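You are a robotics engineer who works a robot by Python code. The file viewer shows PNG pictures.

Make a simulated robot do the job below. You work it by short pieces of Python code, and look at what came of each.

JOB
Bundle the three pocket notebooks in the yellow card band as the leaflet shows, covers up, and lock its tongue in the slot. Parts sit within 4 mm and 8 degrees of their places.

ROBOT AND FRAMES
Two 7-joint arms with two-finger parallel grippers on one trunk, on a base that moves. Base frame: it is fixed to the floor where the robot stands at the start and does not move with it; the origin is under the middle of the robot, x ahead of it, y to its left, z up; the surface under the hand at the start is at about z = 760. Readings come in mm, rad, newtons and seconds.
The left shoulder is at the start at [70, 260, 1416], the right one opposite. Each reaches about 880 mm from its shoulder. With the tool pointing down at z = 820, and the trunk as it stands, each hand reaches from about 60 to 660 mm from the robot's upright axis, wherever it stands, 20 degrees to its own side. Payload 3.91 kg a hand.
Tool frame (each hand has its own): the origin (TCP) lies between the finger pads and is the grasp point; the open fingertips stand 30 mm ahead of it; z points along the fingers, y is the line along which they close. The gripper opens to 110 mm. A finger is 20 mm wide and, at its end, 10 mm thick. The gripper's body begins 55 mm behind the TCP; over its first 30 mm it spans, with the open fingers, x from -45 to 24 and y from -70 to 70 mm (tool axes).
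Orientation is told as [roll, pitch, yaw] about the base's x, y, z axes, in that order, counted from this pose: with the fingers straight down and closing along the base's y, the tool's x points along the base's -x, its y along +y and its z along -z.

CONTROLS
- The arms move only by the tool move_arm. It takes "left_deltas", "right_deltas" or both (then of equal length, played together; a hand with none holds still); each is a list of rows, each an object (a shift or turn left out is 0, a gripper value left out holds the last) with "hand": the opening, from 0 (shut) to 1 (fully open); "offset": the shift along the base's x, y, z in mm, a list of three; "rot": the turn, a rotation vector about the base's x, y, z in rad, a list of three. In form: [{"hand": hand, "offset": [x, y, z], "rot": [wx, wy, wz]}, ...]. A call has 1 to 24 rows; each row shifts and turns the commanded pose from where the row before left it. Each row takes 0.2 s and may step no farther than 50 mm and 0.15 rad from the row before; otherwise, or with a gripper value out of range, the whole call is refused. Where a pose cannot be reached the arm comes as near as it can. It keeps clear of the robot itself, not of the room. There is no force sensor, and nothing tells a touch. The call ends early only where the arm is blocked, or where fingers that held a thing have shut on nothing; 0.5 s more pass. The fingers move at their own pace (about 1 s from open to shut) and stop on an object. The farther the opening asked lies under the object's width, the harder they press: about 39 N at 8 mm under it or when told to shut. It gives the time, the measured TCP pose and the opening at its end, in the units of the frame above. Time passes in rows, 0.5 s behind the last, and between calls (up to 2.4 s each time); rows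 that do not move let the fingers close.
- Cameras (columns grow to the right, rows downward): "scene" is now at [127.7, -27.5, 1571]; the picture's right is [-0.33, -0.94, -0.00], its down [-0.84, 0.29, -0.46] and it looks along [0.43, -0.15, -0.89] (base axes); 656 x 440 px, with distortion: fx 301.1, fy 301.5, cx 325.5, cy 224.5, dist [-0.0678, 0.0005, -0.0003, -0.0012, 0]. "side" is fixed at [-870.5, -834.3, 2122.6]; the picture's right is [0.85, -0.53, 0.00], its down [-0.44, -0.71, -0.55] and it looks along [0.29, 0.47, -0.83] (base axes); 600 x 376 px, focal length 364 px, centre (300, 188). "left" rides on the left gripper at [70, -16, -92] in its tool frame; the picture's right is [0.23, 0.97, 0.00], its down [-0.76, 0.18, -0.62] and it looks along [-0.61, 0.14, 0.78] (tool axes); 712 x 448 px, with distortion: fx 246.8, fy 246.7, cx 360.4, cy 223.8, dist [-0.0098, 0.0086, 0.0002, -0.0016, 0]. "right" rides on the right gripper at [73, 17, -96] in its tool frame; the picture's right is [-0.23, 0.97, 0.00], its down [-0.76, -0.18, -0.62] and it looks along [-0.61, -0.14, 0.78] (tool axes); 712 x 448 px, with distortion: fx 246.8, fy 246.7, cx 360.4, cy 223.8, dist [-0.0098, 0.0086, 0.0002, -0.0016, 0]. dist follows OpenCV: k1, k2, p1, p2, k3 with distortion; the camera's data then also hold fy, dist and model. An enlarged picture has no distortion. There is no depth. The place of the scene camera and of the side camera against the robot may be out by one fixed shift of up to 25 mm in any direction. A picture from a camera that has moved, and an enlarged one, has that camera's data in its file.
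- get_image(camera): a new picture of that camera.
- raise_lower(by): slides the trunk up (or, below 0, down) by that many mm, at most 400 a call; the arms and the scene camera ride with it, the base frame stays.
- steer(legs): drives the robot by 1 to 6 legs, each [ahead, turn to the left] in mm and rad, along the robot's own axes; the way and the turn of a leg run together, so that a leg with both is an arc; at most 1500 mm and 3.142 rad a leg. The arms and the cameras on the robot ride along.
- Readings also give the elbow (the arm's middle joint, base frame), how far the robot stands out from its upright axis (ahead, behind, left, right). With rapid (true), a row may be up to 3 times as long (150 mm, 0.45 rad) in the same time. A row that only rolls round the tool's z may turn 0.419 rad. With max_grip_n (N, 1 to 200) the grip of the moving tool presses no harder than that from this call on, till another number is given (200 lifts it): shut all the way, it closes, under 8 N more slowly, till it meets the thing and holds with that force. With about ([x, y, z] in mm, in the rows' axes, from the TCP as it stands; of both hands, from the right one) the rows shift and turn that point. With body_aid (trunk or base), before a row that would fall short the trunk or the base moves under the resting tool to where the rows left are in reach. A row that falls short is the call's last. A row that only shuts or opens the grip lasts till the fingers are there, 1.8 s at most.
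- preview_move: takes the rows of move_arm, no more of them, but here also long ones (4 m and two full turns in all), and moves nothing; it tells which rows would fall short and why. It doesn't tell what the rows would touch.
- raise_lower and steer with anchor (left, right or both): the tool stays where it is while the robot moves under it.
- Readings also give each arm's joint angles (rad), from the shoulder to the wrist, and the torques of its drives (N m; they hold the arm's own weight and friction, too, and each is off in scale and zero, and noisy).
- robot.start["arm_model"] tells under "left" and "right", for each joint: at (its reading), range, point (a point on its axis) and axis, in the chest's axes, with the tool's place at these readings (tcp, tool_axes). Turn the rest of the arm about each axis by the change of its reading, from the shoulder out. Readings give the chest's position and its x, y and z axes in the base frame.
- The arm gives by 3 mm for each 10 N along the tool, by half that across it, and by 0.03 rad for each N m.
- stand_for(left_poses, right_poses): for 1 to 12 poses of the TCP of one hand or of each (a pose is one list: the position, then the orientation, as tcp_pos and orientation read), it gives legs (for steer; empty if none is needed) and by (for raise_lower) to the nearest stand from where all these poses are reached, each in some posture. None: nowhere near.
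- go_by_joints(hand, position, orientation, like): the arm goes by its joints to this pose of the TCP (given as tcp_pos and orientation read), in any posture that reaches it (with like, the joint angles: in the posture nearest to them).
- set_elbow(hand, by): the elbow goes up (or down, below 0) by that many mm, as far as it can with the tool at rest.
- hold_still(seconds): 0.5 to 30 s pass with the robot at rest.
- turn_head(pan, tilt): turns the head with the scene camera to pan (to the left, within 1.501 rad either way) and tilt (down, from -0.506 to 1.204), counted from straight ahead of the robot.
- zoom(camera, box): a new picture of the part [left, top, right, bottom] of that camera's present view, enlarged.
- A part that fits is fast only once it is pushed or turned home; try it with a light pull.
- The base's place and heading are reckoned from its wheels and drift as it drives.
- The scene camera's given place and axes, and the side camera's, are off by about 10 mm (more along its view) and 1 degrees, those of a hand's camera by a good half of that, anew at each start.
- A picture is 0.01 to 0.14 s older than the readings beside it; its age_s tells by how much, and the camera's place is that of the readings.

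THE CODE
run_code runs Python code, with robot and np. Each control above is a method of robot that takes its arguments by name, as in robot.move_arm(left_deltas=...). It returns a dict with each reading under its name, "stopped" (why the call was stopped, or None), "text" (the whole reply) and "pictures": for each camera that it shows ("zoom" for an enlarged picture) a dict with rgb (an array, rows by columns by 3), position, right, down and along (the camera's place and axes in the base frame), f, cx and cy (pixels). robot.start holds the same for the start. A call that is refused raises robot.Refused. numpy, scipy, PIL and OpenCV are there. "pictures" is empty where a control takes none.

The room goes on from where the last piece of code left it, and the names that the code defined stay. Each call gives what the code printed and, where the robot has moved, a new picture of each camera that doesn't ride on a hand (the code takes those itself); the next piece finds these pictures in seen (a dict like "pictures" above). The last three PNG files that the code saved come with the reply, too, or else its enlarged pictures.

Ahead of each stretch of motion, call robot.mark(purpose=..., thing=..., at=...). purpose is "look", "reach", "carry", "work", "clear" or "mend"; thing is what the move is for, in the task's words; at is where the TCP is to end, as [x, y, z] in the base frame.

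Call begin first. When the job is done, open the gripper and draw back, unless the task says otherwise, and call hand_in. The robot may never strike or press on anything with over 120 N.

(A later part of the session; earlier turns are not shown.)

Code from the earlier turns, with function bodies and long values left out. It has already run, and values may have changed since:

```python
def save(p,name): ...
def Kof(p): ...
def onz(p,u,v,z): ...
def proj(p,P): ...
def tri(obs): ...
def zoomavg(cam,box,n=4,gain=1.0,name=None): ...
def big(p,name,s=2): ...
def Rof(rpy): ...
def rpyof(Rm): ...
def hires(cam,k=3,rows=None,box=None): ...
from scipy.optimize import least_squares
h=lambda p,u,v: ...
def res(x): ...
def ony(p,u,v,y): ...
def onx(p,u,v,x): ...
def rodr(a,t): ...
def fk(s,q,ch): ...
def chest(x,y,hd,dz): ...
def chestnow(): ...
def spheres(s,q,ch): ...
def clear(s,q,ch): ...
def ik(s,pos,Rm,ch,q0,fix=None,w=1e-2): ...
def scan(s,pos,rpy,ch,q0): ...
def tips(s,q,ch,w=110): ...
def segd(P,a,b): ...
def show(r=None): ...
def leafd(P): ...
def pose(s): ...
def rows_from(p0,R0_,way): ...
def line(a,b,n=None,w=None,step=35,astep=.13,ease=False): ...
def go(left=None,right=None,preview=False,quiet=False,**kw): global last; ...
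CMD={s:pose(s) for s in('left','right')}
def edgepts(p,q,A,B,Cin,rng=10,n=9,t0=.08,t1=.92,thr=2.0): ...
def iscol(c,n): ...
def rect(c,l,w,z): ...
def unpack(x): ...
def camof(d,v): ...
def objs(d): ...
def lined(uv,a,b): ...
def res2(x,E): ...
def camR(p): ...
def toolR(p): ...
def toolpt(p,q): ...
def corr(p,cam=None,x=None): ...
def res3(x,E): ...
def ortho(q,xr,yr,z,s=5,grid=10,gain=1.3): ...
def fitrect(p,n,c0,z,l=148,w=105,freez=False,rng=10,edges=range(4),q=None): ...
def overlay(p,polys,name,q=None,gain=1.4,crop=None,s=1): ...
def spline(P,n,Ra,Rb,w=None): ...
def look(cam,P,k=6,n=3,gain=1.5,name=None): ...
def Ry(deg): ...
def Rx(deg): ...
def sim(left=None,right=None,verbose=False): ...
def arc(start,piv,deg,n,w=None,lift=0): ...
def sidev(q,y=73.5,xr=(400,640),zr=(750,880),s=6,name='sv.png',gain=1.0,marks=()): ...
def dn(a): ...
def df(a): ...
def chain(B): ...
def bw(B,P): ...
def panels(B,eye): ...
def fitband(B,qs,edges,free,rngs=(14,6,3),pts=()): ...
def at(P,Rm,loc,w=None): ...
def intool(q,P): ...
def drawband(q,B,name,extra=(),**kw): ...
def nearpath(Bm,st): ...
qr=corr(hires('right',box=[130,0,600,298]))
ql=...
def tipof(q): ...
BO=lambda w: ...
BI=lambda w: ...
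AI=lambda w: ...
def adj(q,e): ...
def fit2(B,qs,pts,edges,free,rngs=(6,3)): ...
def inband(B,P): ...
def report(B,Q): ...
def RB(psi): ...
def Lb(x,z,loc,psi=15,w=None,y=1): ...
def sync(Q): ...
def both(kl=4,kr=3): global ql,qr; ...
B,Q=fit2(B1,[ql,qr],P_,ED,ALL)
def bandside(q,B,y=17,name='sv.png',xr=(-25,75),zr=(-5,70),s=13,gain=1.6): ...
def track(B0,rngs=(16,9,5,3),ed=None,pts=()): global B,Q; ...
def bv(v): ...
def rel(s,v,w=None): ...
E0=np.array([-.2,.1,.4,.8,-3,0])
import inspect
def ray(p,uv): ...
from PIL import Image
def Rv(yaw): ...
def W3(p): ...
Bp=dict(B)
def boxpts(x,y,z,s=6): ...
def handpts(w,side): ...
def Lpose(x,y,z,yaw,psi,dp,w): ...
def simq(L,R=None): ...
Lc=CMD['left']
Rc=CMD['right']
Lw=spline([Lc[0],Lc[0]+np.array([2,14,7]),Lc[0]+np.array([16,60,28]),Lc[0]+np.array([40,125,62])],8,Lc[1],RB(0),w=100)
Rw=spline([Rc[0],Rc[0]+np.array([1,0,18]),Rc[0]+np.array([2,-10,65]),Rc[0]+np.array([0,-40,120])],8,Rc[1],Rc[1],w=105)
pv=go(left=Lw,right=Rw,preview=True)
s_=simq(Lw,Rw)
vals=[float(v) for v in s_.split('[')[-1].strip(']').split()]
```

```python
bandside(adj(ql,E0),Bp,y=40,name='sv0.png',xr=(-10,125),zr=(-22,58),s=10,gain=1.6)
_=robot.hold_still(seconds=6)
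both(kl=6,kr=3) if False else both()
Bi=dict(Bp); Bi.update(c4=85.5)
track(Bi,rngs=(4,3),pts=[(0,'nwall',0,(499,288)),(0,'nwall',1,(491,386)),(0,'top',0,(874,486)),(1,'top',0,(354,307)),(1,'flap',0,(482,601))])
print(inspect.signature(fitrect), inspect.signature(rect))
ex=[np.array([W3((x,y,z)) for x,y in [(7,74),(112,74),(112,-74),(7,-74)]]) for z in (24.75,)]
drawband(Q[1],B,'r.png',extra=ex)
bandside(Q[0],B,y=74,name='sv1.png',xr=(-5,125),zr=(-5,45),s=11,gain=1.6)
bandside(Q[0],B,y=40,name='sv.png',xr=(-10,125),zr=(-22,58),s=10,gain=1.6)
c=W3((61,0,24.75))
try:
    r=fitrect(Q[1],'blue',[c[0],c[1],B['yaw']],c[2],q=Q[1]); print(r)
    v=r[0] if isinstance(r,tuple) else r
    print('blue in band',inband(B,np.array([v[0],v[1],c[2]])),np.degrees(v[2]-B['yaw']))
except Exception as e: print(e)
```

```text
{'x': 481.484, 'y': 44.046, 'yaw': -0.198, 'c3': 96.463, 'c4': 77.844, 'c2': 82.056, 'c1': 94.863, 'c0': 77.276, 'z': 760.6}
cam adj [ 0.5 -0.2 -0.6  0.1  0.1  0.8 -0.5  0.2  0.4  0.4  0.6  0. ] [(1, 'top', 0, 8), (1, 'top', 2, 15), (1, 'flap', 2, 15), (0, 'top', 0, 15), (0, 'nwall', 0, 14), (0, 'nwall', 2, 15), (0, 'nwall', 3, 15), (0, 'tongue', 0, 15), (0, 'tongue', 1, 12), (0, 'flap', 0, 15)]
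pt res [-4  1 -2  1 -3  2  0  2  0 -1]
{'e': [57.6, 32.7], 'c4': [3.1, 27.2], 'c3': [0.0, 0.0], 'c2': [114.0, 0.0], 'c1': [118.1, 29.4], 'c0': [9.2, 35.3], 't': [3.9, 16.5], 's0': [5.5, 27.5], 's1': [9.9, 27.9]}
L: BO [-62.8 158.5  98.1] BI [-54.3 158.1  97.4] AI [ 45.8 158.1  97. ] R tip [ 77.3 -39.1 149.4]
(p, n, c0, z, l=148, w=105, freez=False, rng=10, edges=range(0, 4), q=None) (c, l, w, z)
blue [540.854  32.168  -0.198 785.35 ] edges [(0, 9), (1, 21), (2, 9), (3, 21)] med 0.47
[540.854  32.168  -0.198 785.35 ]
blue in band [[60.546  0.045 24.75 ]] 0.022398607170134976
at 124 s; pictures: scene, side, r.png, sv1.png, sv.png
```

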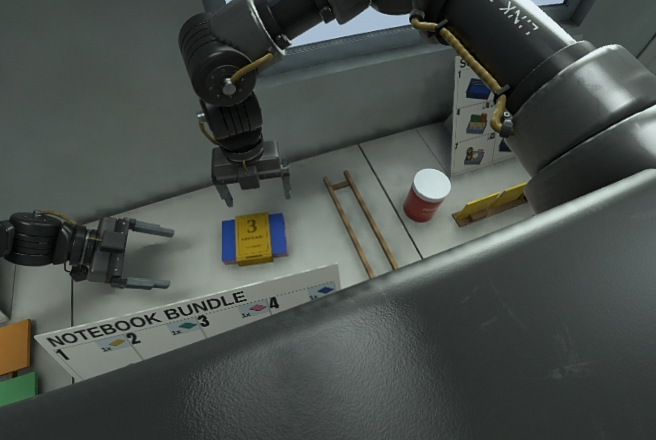

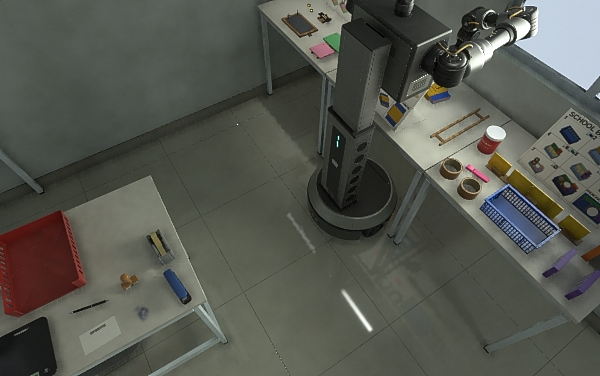

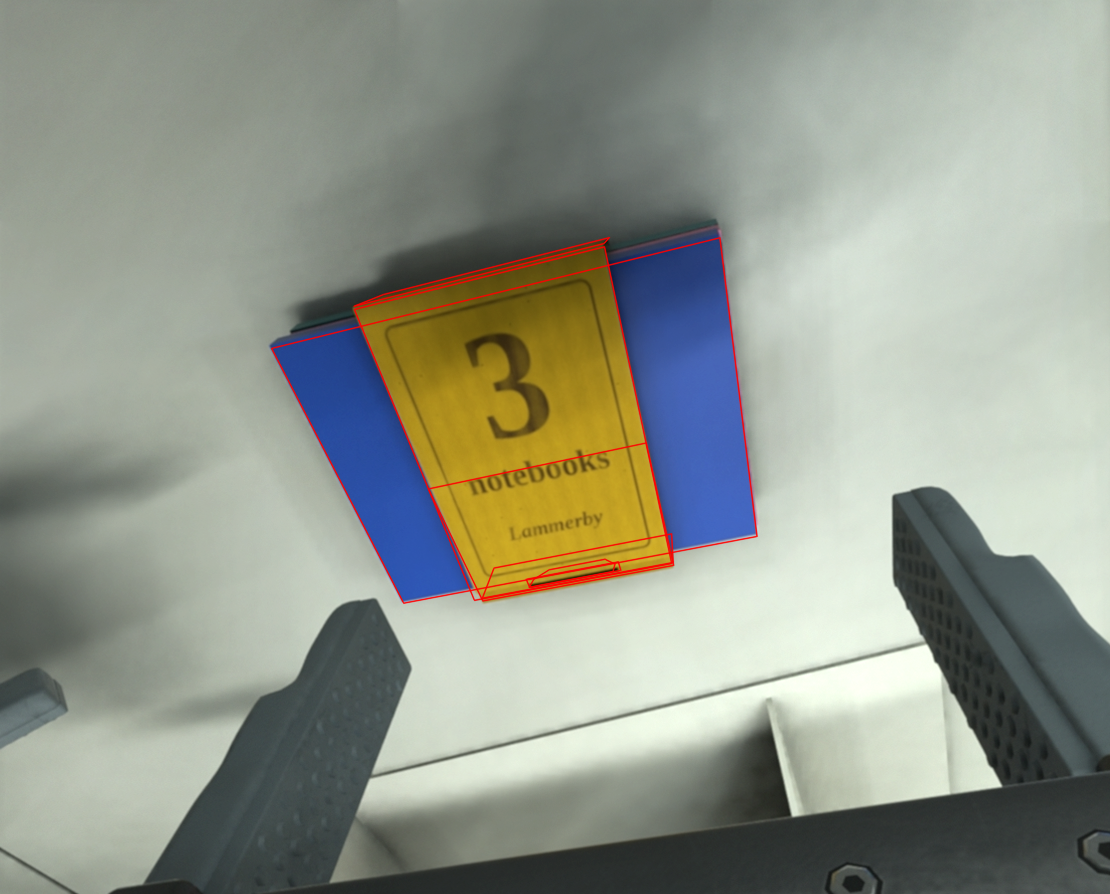

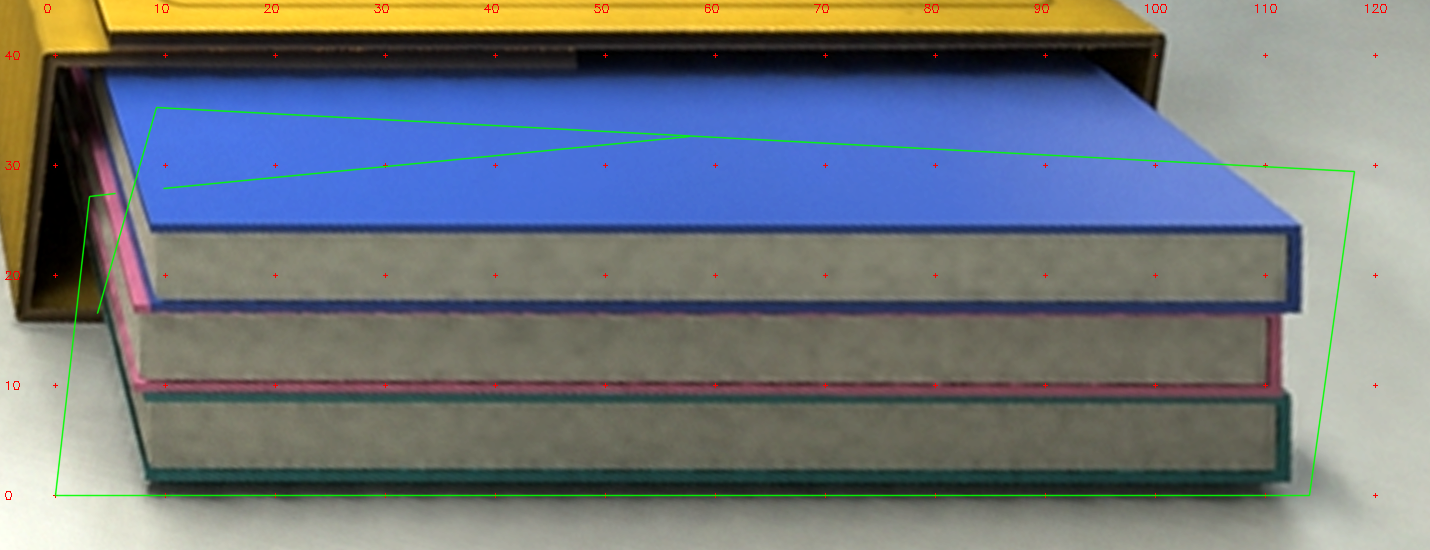

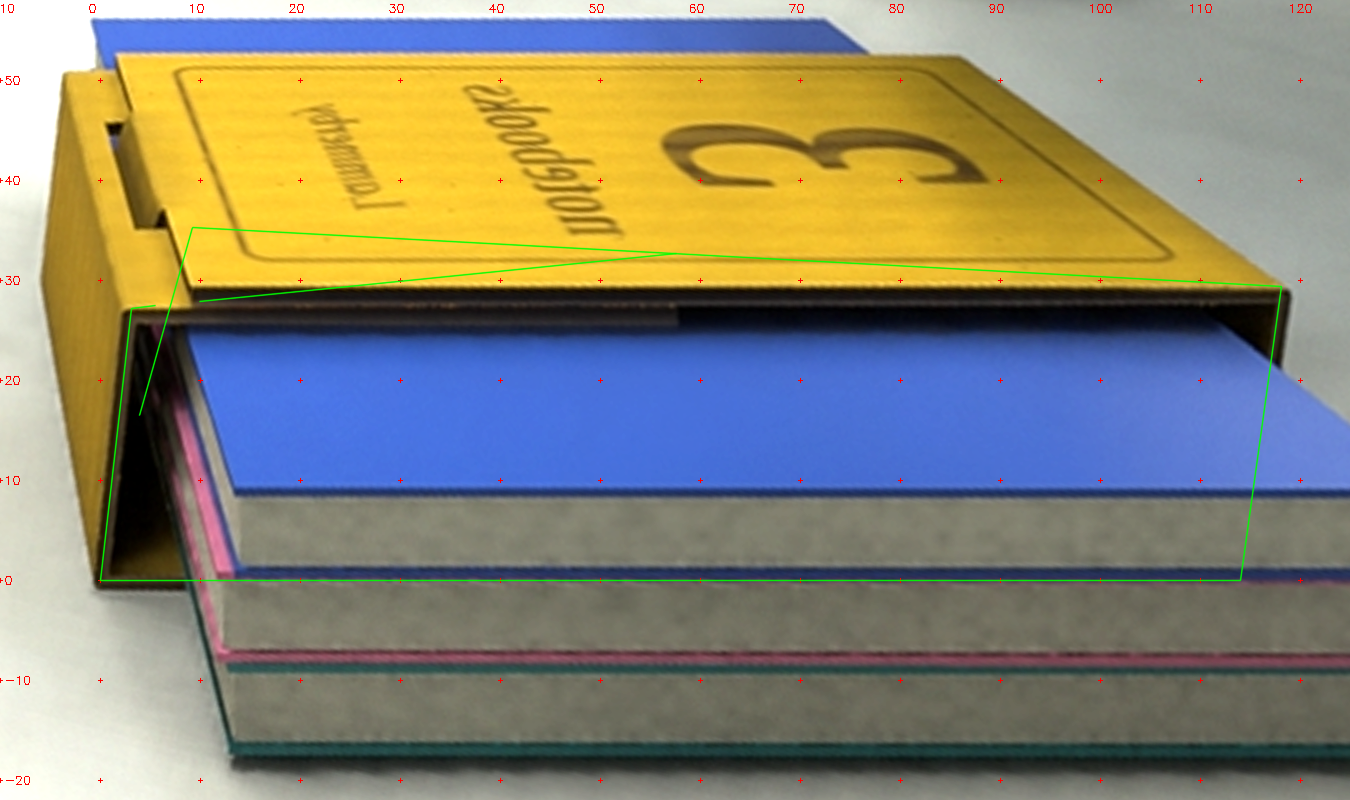

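```python
bandside(adj(ql,E0),Bp,y=40,name='sv2.png',xr=(-10,125),zr=(-22,58),s=10,gain=1.6)
a=np.array(Image.open('sv0.png').convert('RGB')); b=np.array(Image.open('sv2.png').convert('RGB'))
Image.fromarray(np.vstack([a[150:620],b[150:620]])).save('cmp.png')
z0=np.array(Image.open('z3.png').convert('RGB')).astype(float)
look('scene',[540,32,790],name='z4.png')
z1=np.array(Image.open('z4.png').convert('RGB')).astype(float)
Image.fromarray(np.clip(128+2*(z1*z0.mean()/z1.mean()-z0),0,255).astype(np.uint8)).save('dif.png')
Image.open('cmp.png').save('cmp2.png')
```

```text
at 124 s; pictures: z4.png, dif.png, cmp2.png
```

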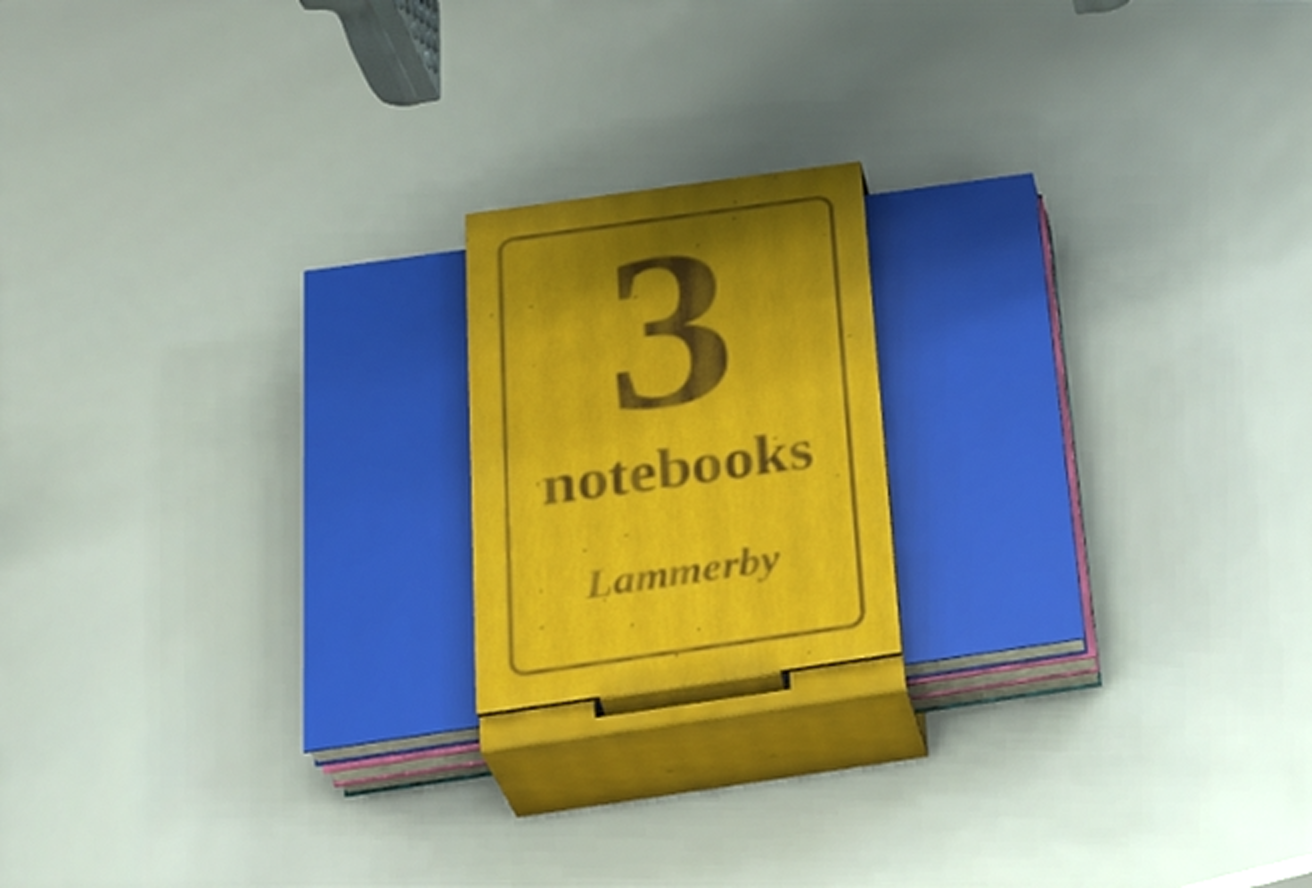

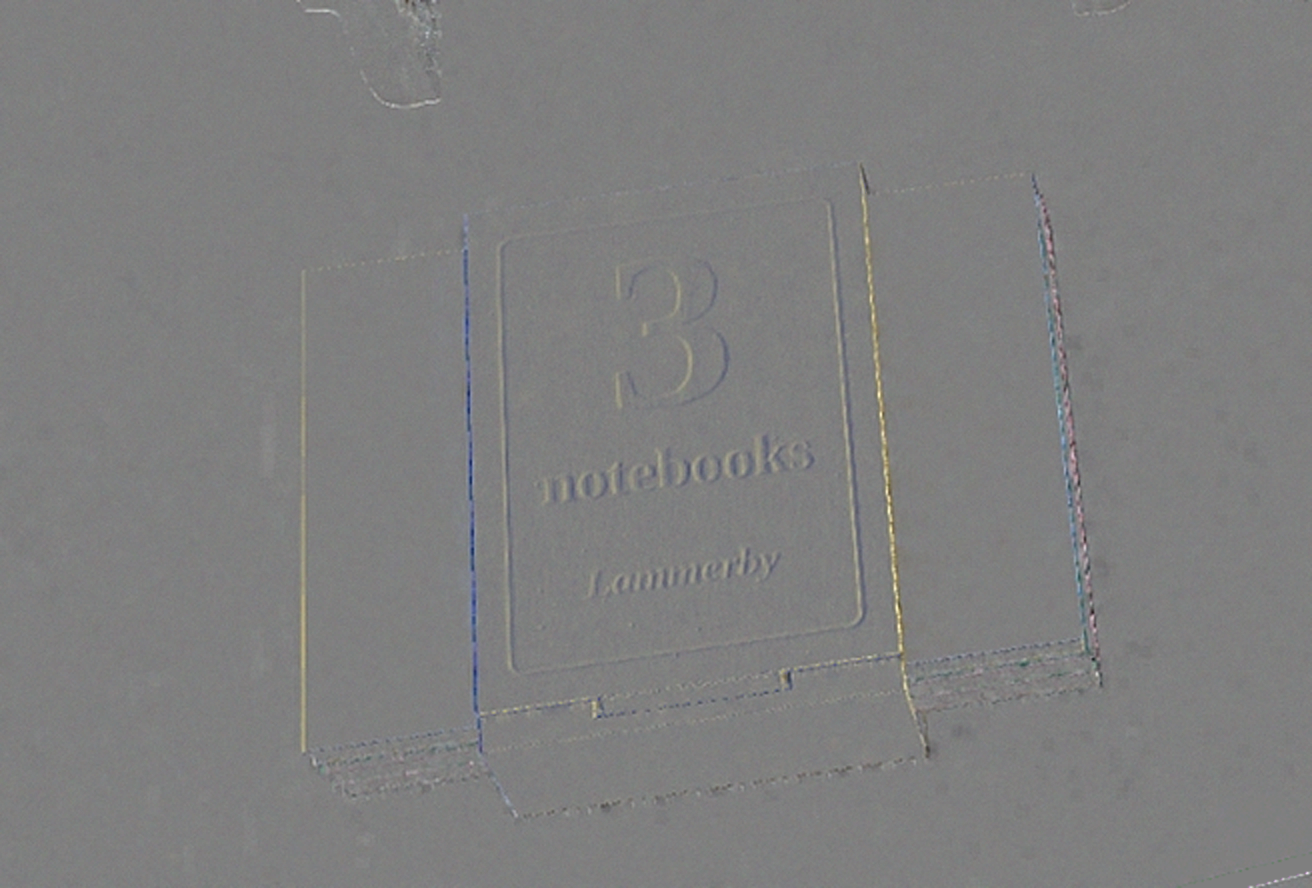

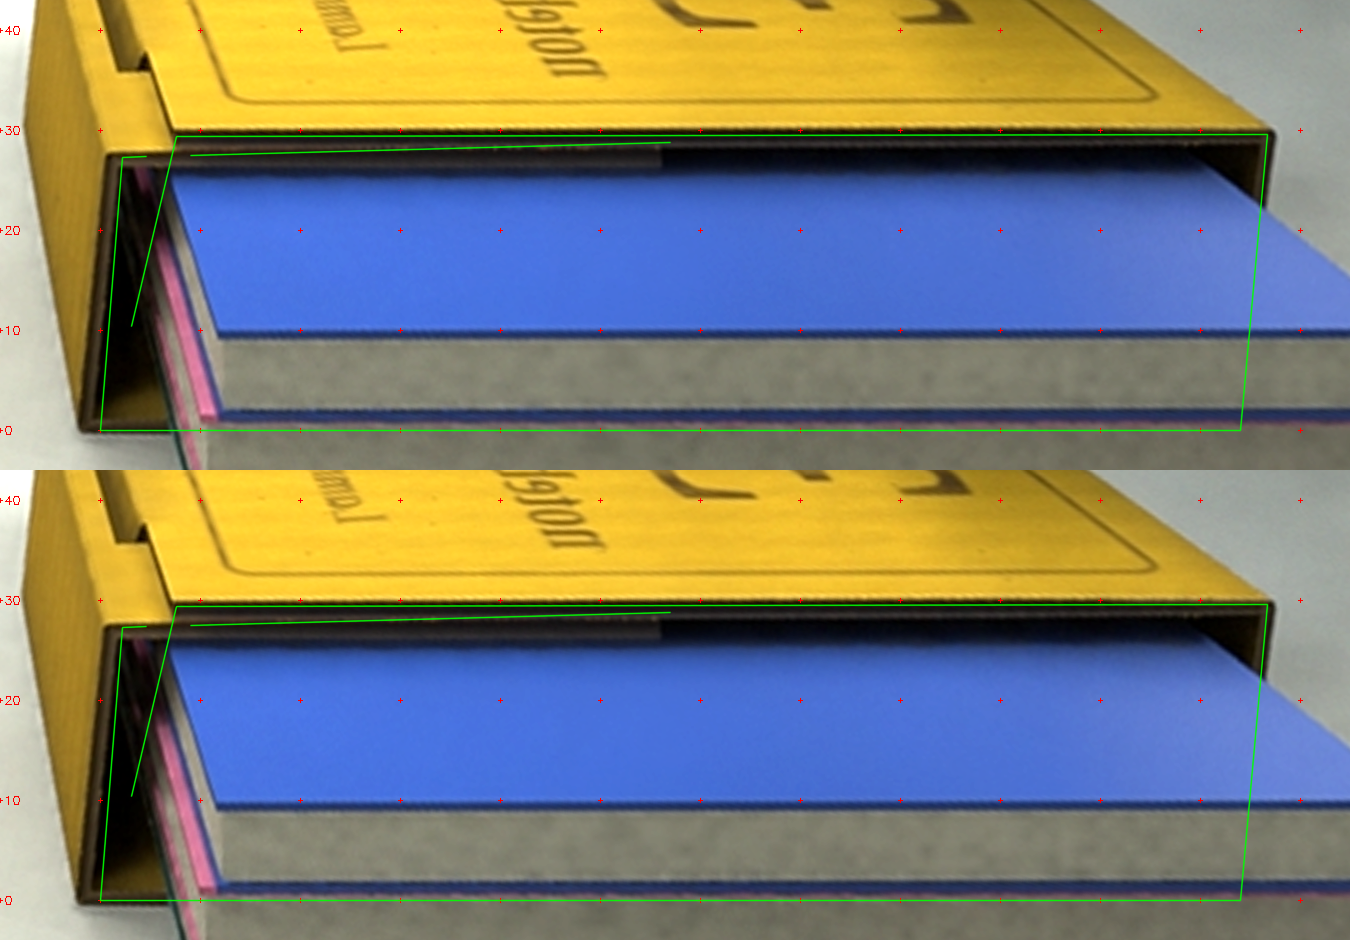

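```python
B.update(c3=95.8,c4=84.4,c2=82.7,c1=97.5,c0=72); Bp=dict(B)
sync(Q)
Lc=CMD['left']
LG=Lb(17,34.5,AI(60),psi=0,y=12)
Lw=spline([Lc[0],LG[0]+np.array([14,55,26]),LG[0]+np.array([2,12,7]),LG[0]],9,Lc[1],LG[1],w=60)
for a in Lw: print(np.round(inband(B,a[0]+a[1]@AI(60)),1),end=' ')
s_=simq(Lw,None); print(s_); vals=[float(v) for v in s_.split('[')[-1].strip(']').split()]
pv=go(left=Lw,preview=True); print(pv)
if 'every row is in reach' in str(pv) and min(vals[:4])>15:
    robot.mark(purpose='mend',thing='yellow card band, to square it',at=[float(v) for v in Lw[-1][0]])
    go(left=Lw)
    both()
    drawband(adj(ql,E0),Bp,'l.png')
    drawband(qr,Bp,'r.png')
    bandside(adj(ql,E0),Bp,y=40,name='sv.png',xr=(-10,125),zr=(-10,58),s=10,gain=1.6)
```

```text
[[ 25.3 150.6  94.1]] [[ 24.4 136.9  88.6]] [[ 23.2 118.2  80.9]] [[21.7 96.1 71.8]] [[20.1 72.9 62.2]] [[18.2 50.7 53.2]] [[16.8 32.  45.3]] [[16.7 18.9 38.6]] [[17.  12.  34.5]] ikerr [0. 0.] leafL,leafR,arms,wall,zmin [ 60. 162.  93. 106. 805.]
every row is in reach
left err [ 0.201 -1.69  -0.114] [-0.001  0.001 -0.01 ]
stopped: None t 126.2
left [474.6, 73.1, 821.7] [-0.001, -0.874, -1.778] w 60.0 q [1.112, 0.583, -1.876, 1.777, -0.417, 0.108, 0.792] elb [444.7, 468.2, 1110.7] tq [16.69, 0.57, 8.36, 4.37, 1.4, 0.69, 0.16] clr 60
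right [551.8, -10.2, 939.5] [-0.001, -0.051, 2.947] w 105.1 q [1.717, 0.04, -2.026, 1.688, -1.093, 0.143, 0.262] elb [523.6, -222.4, 1308.1] tq [21.92, 1.41, 6.82, -0.34, 0.2, -0.04, -0.05] clr 162
[79.0, 20.8, 0.001] [79.0, 23.5, 1265.9]
at 126 s; pictures: scene, side, l.png, r.png, sv.png
```

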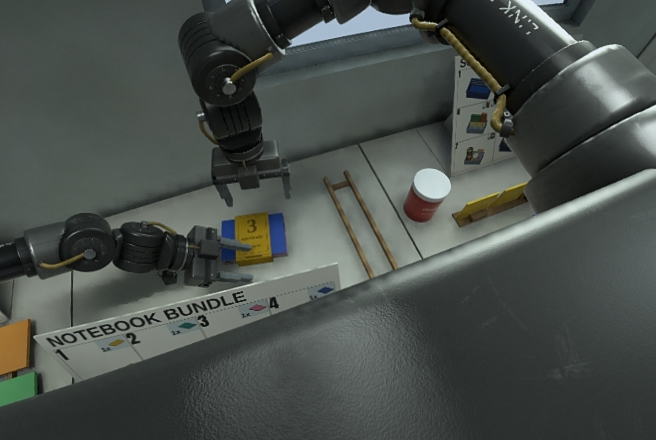

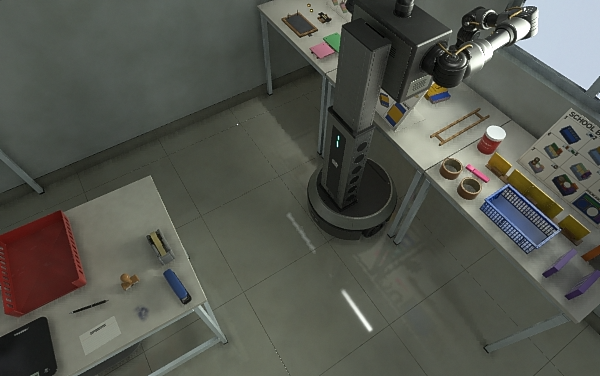

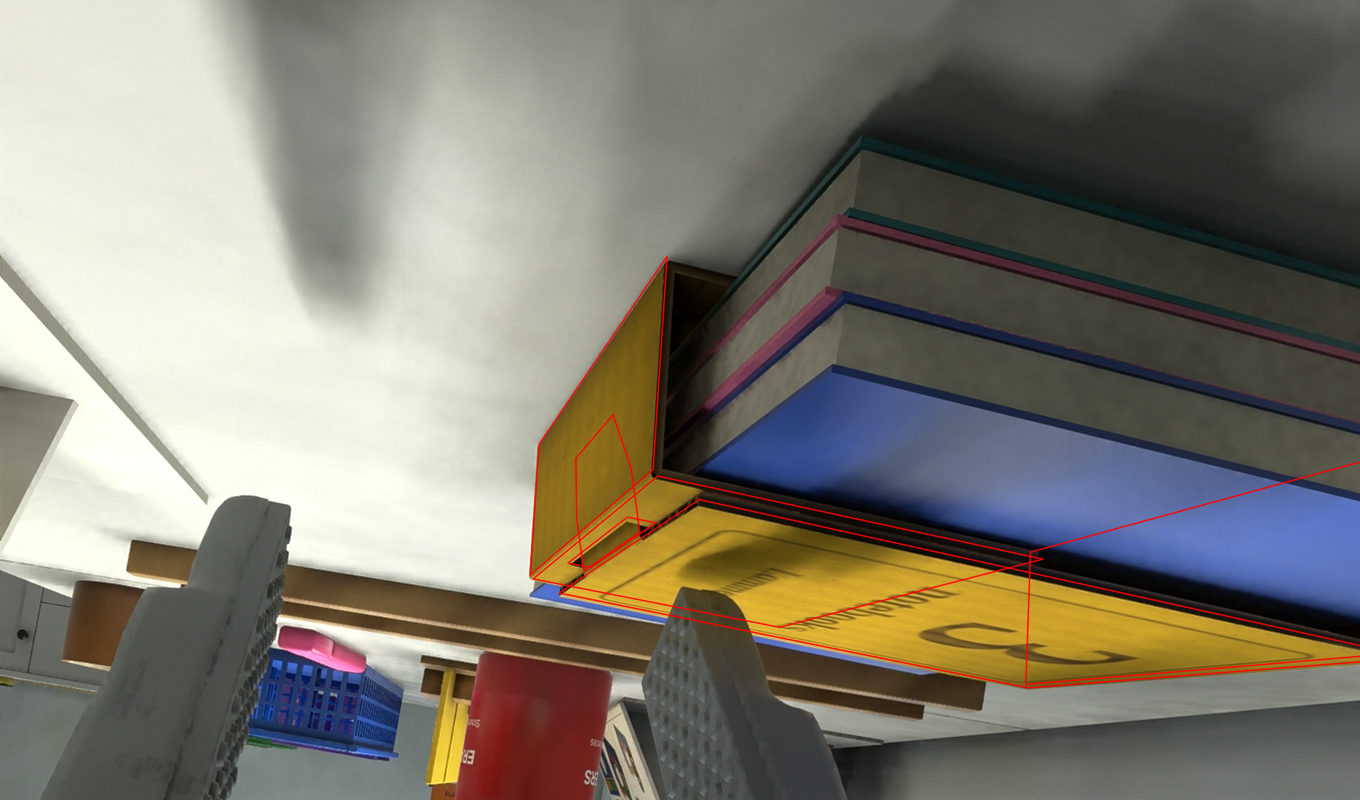

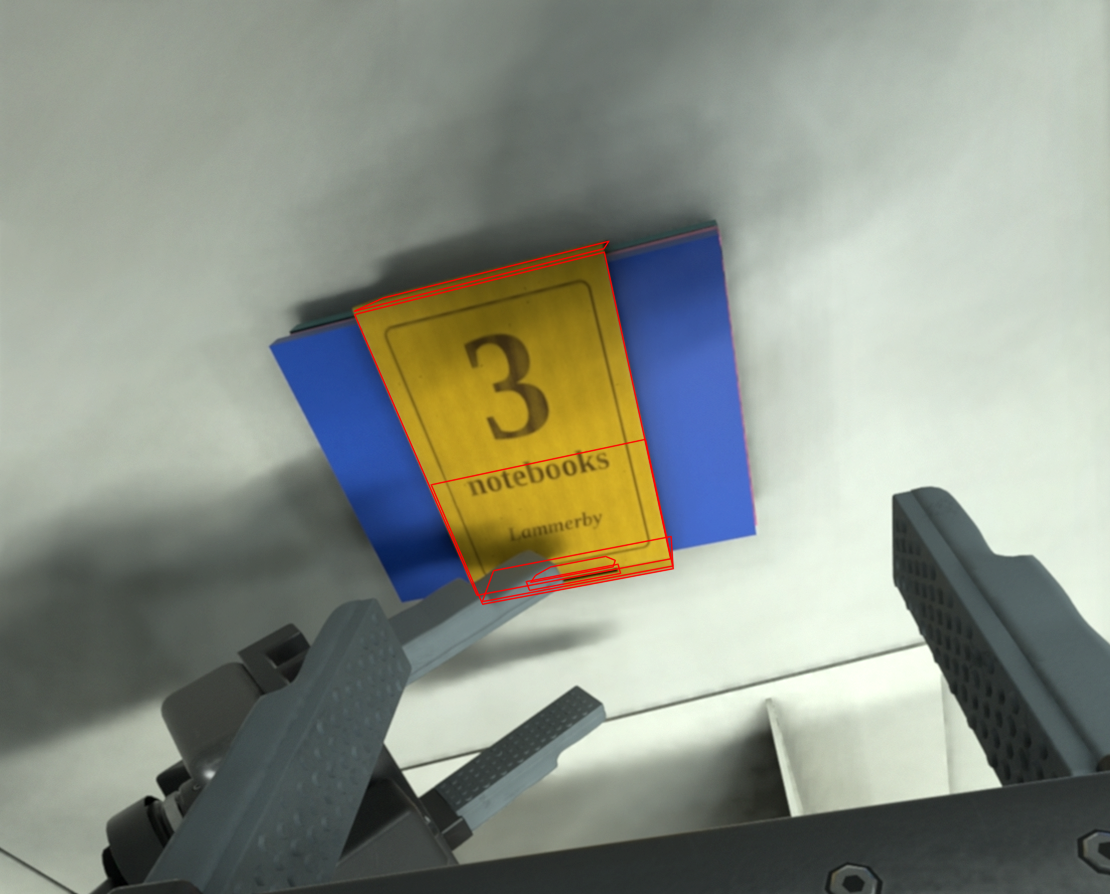

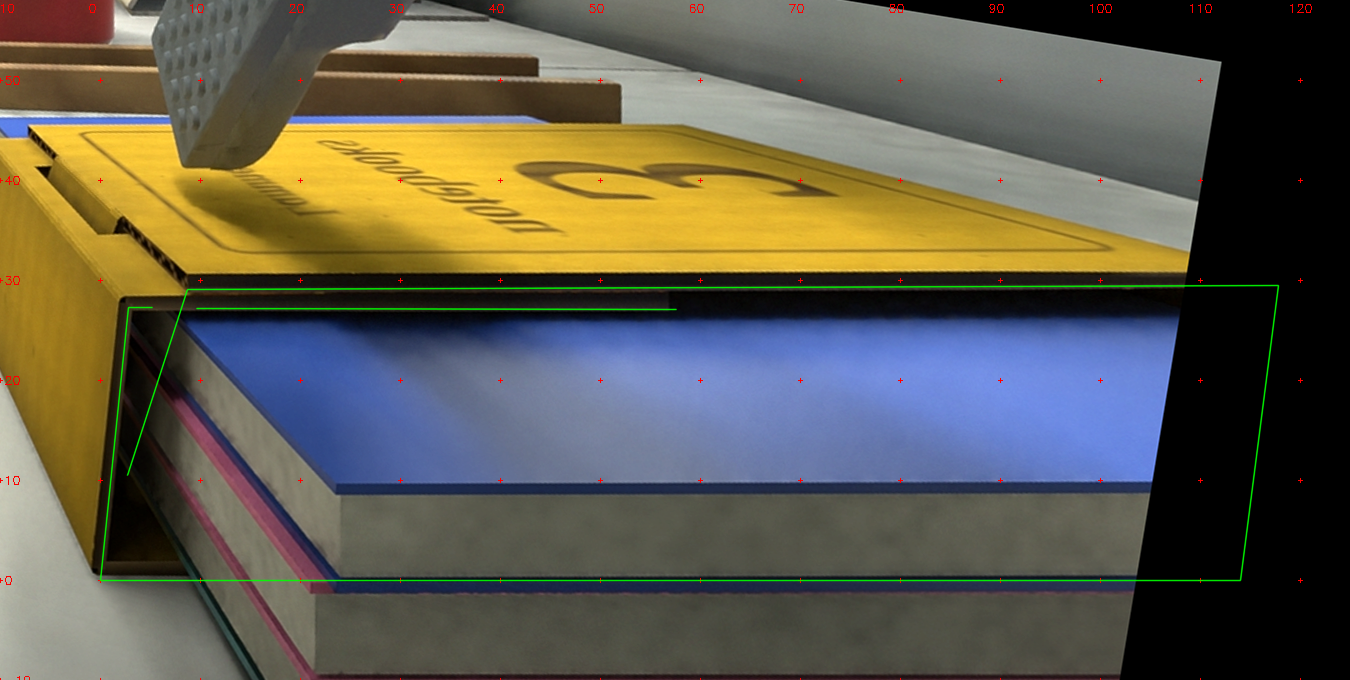

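```python
Lw=[rel('left',v) for v in [(0,0,-2.5),(0,0,-4.5),(-0.3,0,-5.3),(-1.8,0,-5.3),(-3.6,0,-5.2),(-5,0,-5.1),(-5.2,0,-5.1),(-5.2,0,-3.5),(-5.2,0,-0.5),(-5.2,0,2.5)]]
sim(Lw,None)
robot.mark(purpose='mend',thing='yellow card band, to square it',at=[float(v) for v in Lw[-1][0]])
go(left=Lw)
both()
drawband(adj(ql,E0),Bp,'l.png')
look('scene',[540,32,790],name='z3.png')
bandside(adj(ql,E0),Bp,y=40,name='sv.png',xr=(-12,60),zr=(-5,45),s=19,gain=2.2)
```

```text
ikerr [0. 0.] leafL,leafR,arms,wall,zmin [ 55. 162.  93. 106. 800.]
left err [-0.201 -0.513  1.386] [-0.001  0.001 -0.01 ]
stopped: None t 128.8
left [469.1, 75.3, 825.7] [-0.001, -0.874, -1.778] w 60.0 q [1.11, 0.593, -1.871, 1.801, -0.422, 0.093, 0.796] elb [440.2, 468.8, 1108.5] tq [16.62, 0.15, 7.97, 4.18, 1.29, 0.56, 0.15] clr 58
right [551.9, -10.1, 939.5] [-0.001, -0.051, 2.947] w 105.1 q [1.717, 0.04, -2.026, 1.688, -1.093, 0.143, 0.262] elb [523.6, -222.4, 1308.1] tq [22.16, 1.08, 6.93, -0.3, 0.15, 0.0, -0.07] clr 162
[79.0, 20.8, 0.001] [79.0, 23.6, 1265.9]
at 129 s; pictures: scene, side, l.png, z3.png, sv.png
```

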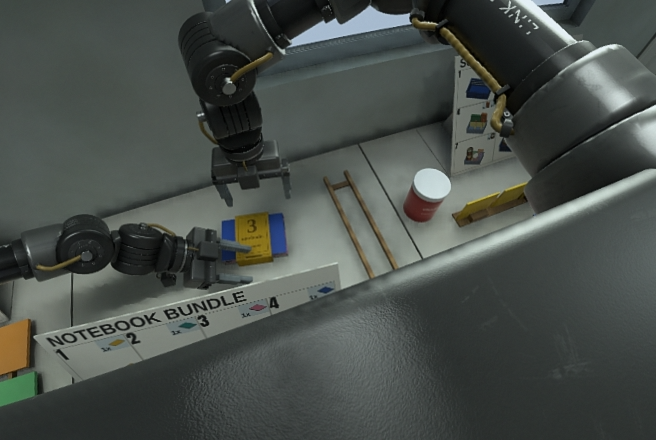

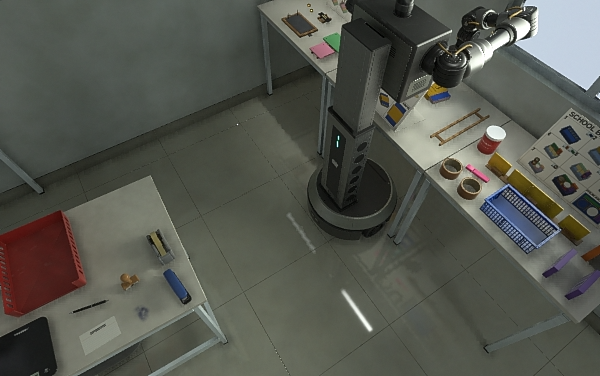

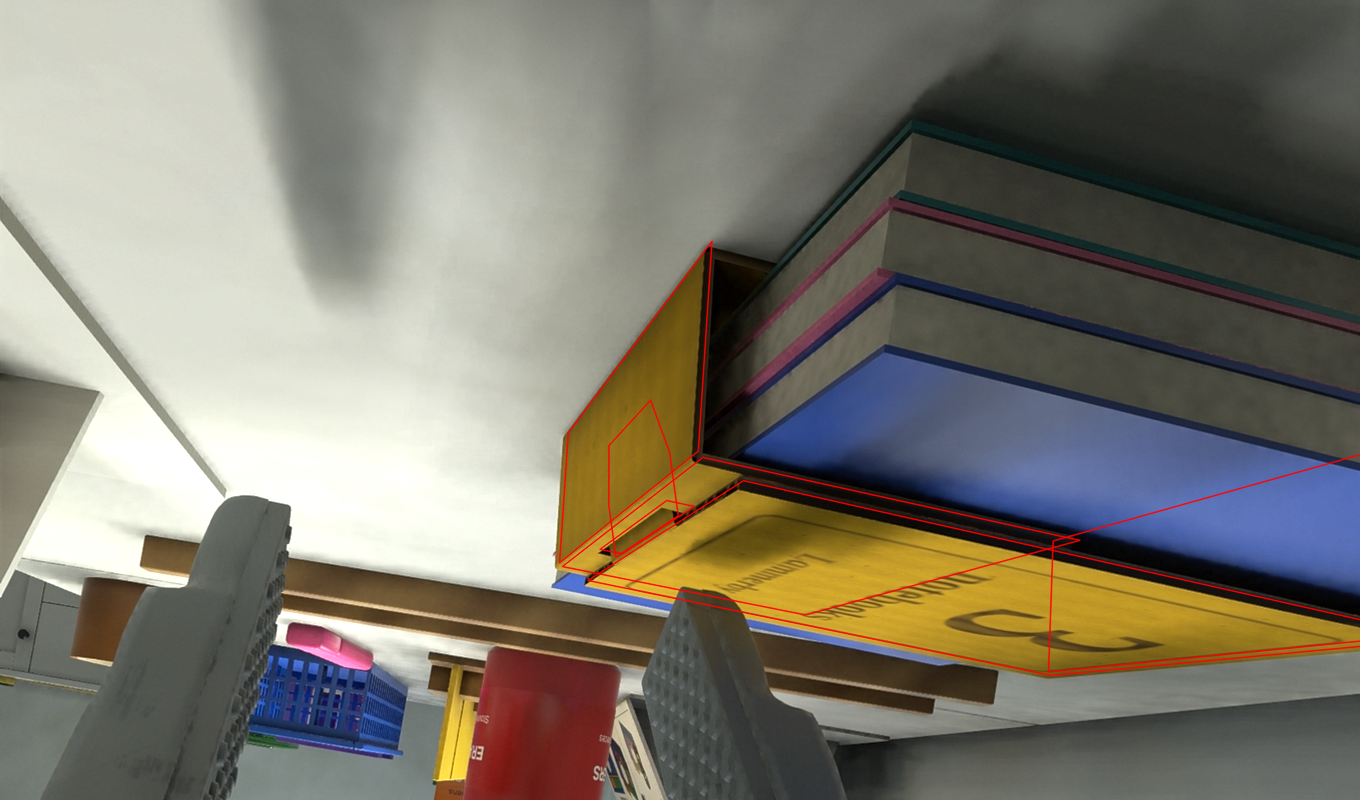

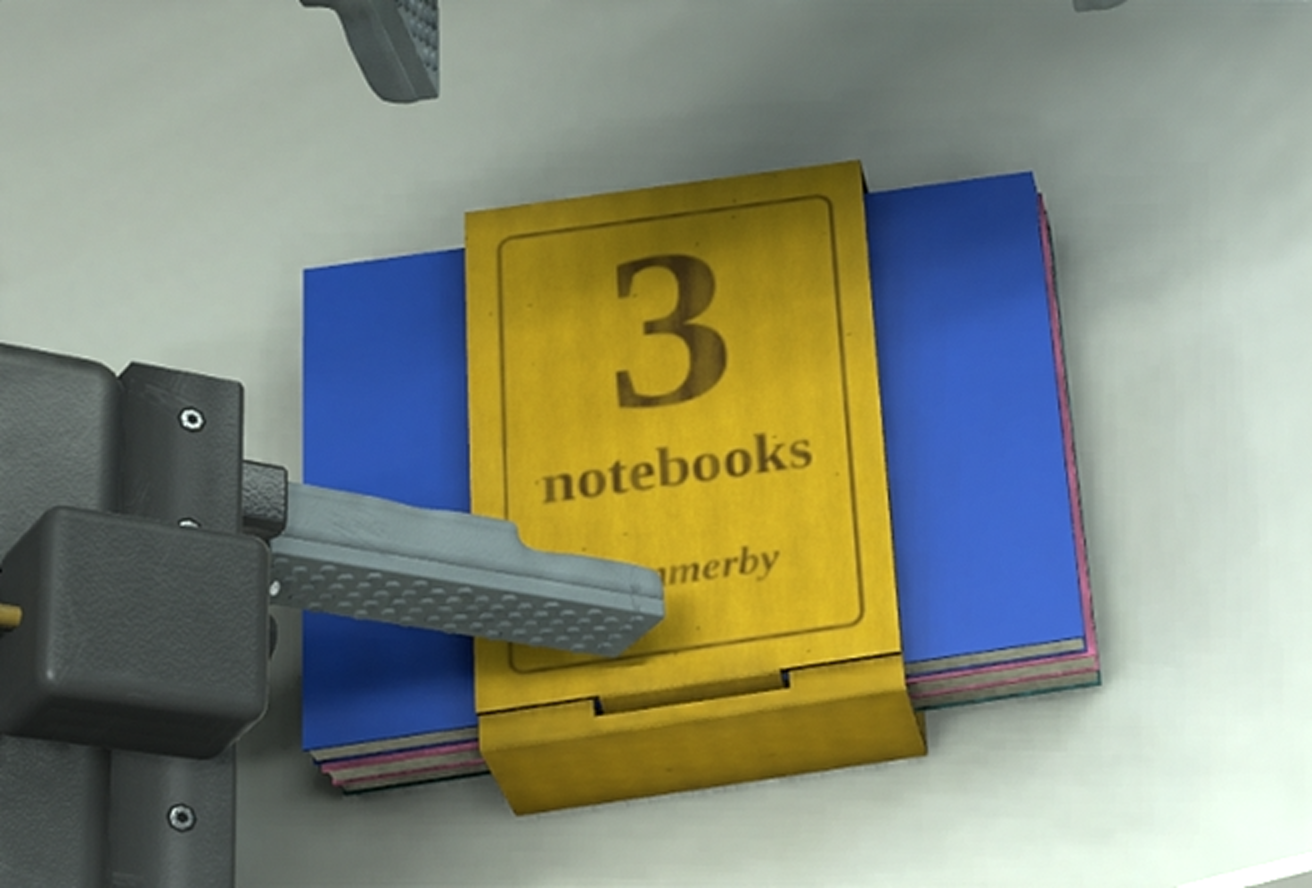

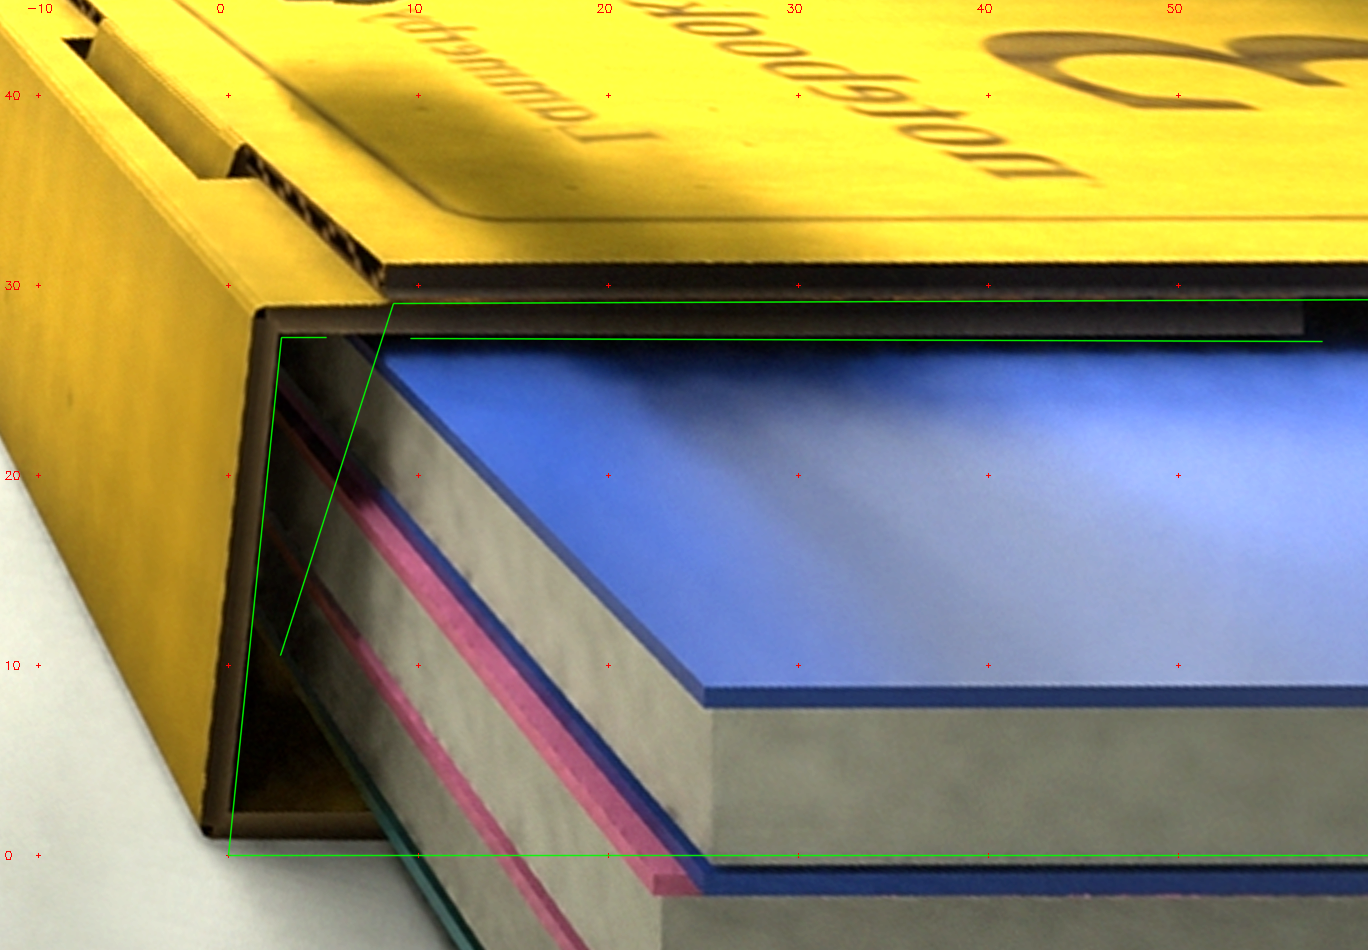

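```python
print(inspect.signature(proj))
q0=adj(ql,E0)
eye=np.array(q0['position'])
pn=panels(Bp,eye)
keys=[('nwall',0),('nwall',1),('nwall',3),('top',1),('nwall',2),('top',3)]
X=np.array([pn[k][i] for k,i in keys])
for name,uv in [('hover',[(668,262),(653,476),(539,445),(699,503),(530,578),(1026,688)]),('now',[(709,250),(693,462),(564,437),(740,488),(556,569),(1046,677)])]:
    uv=np.array(uv,float)
    f_=lambda t:(np.array([np.ravel(proj(q0,x-t)) for x in X])-uv).ravel()
    r=least_squares(f_,np.zeros(3))
    print(name,r.x,np.round(r.fun),inband(Bp,q0['tcp']+r.x+q0['Rt']@AI(60)))
for fn in ['sv0.png','sv2.png']:
    a=np.array(Image.open(fn).convert('RGB')).astype(float)[:,:,0]
    xs=[];ys=range(295,352)
    for y in ys:
        row=a[y,1264:1290]; i=np.argmax(np.diff(row)); d=np.clip(np.diff(row)[max(0,i-2):i+3],0,None); xs.append(1264+max(0,i-2)+(d*np.arange(len(d))).sum()/d.sum())
    print(fn,'far wall lean',np.degrees(np.arctan(-np.polyfit(list(ys),xs,1)[0])))
Image.open('sv2.png').crop((1200,260,1320,380)).resize((960,960),Image.BICUBIC).save('c.png')
```

```text
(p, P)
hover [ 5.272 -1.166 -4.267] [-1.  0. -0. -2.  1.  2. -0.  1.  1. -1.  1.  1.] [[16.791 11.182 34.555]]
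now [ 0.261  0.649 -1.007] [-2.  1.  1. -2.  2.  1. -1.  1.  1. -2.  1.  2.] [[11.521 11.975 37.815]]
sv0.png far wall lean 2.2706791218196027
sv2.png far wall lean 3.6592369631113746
at 129 s; pictures: c.png
```

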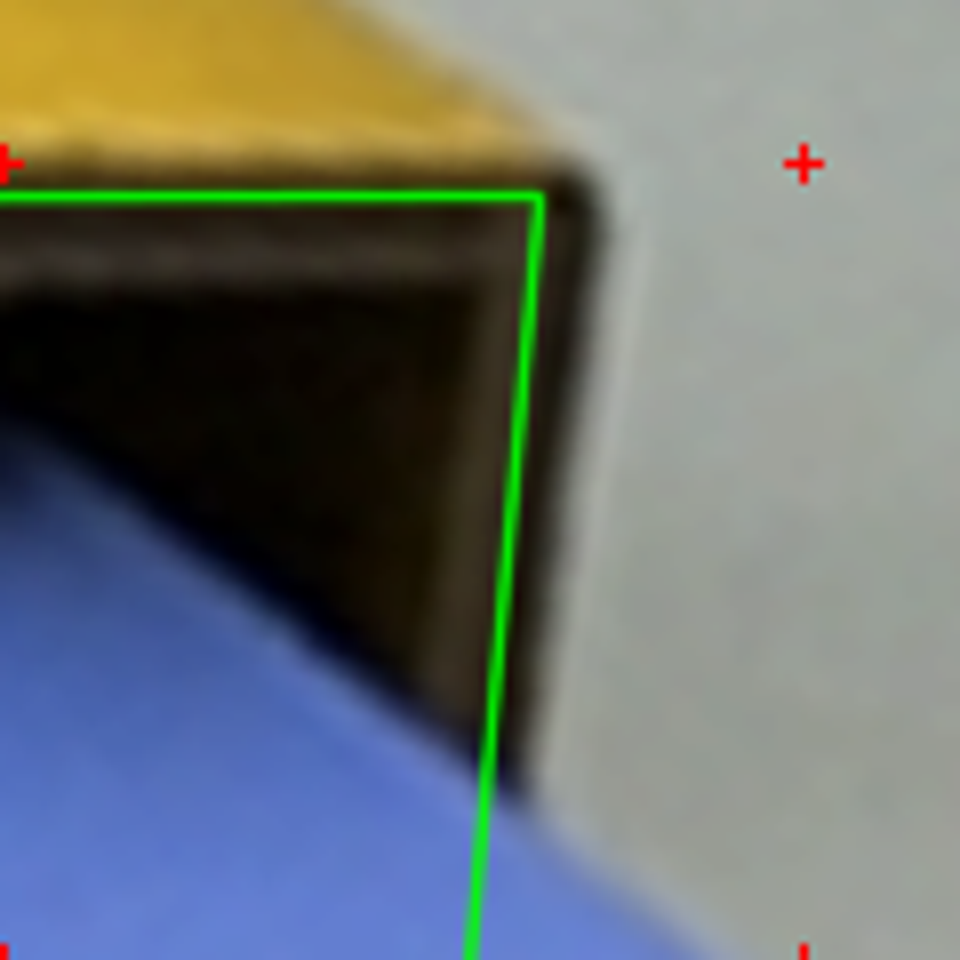

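```python
Lw=[rel('left',v) for v in [(2.8,0,-2),(5.2,0,-5),(5.6,0,-8),(5.5,0,-10),(5.0,0,-10.4),(3.6,0,-10.4),(2.0,0,-10.3),(0.7,0,-10.2)]]
sim(Lw,None)
robot.mark(purpose='mend',thing='yellow card band, to square it',at=[float(v) for v in Lw[-1][0]])
go(left=Lw)
both()
drawband(adj(ql,E0),Bp,'l.png')
look('scene',[540,32,790],name='z3.png')
bandside(adj(ql,E0),Bp,y=40,name='sv.png',xr=(-12,60),zr=(-5,45),s=19,gain=2.2)
```

```text
ikerr [0. 0.] leafL,leafR,arms,wall,zmin [ 55. 162.  94. 106. 797.]
left err [ 0.713 -1.576  1.386] [-0.008 -0.007 -0.01 ]
stopped: None t 130.6
left [470.7, 74.1, 815.5] [0.014, -0.879, -1.79] w 60.0 q [1.091, 0.588, -1.871, 1.773, -0.408, 0.103, 0.768] elb [436.6, 468.7, 1104.5] tq [14.11, 1.35, 5.05, 2.99, -0.11, -0.13, 0.31] clr 55
right [551.4, -10.1, 939.6] [-0.001, -0.051, 2.947] w 105.1 q [1.717, 0.04, -2.026, 1.688, -1.093, 0.143, 0.26] elb [523.6, -222.4, 1308.1] tq [22.53, 1.07, 6.82, -0.25, 0.16, -0.04, -0.07] clr 162
[79.0, 20.8, 0.001] [78.7, 23.5, 1264.5]
at 131 s; pictures: scene, side, l.png, z3.png, sv.png
```

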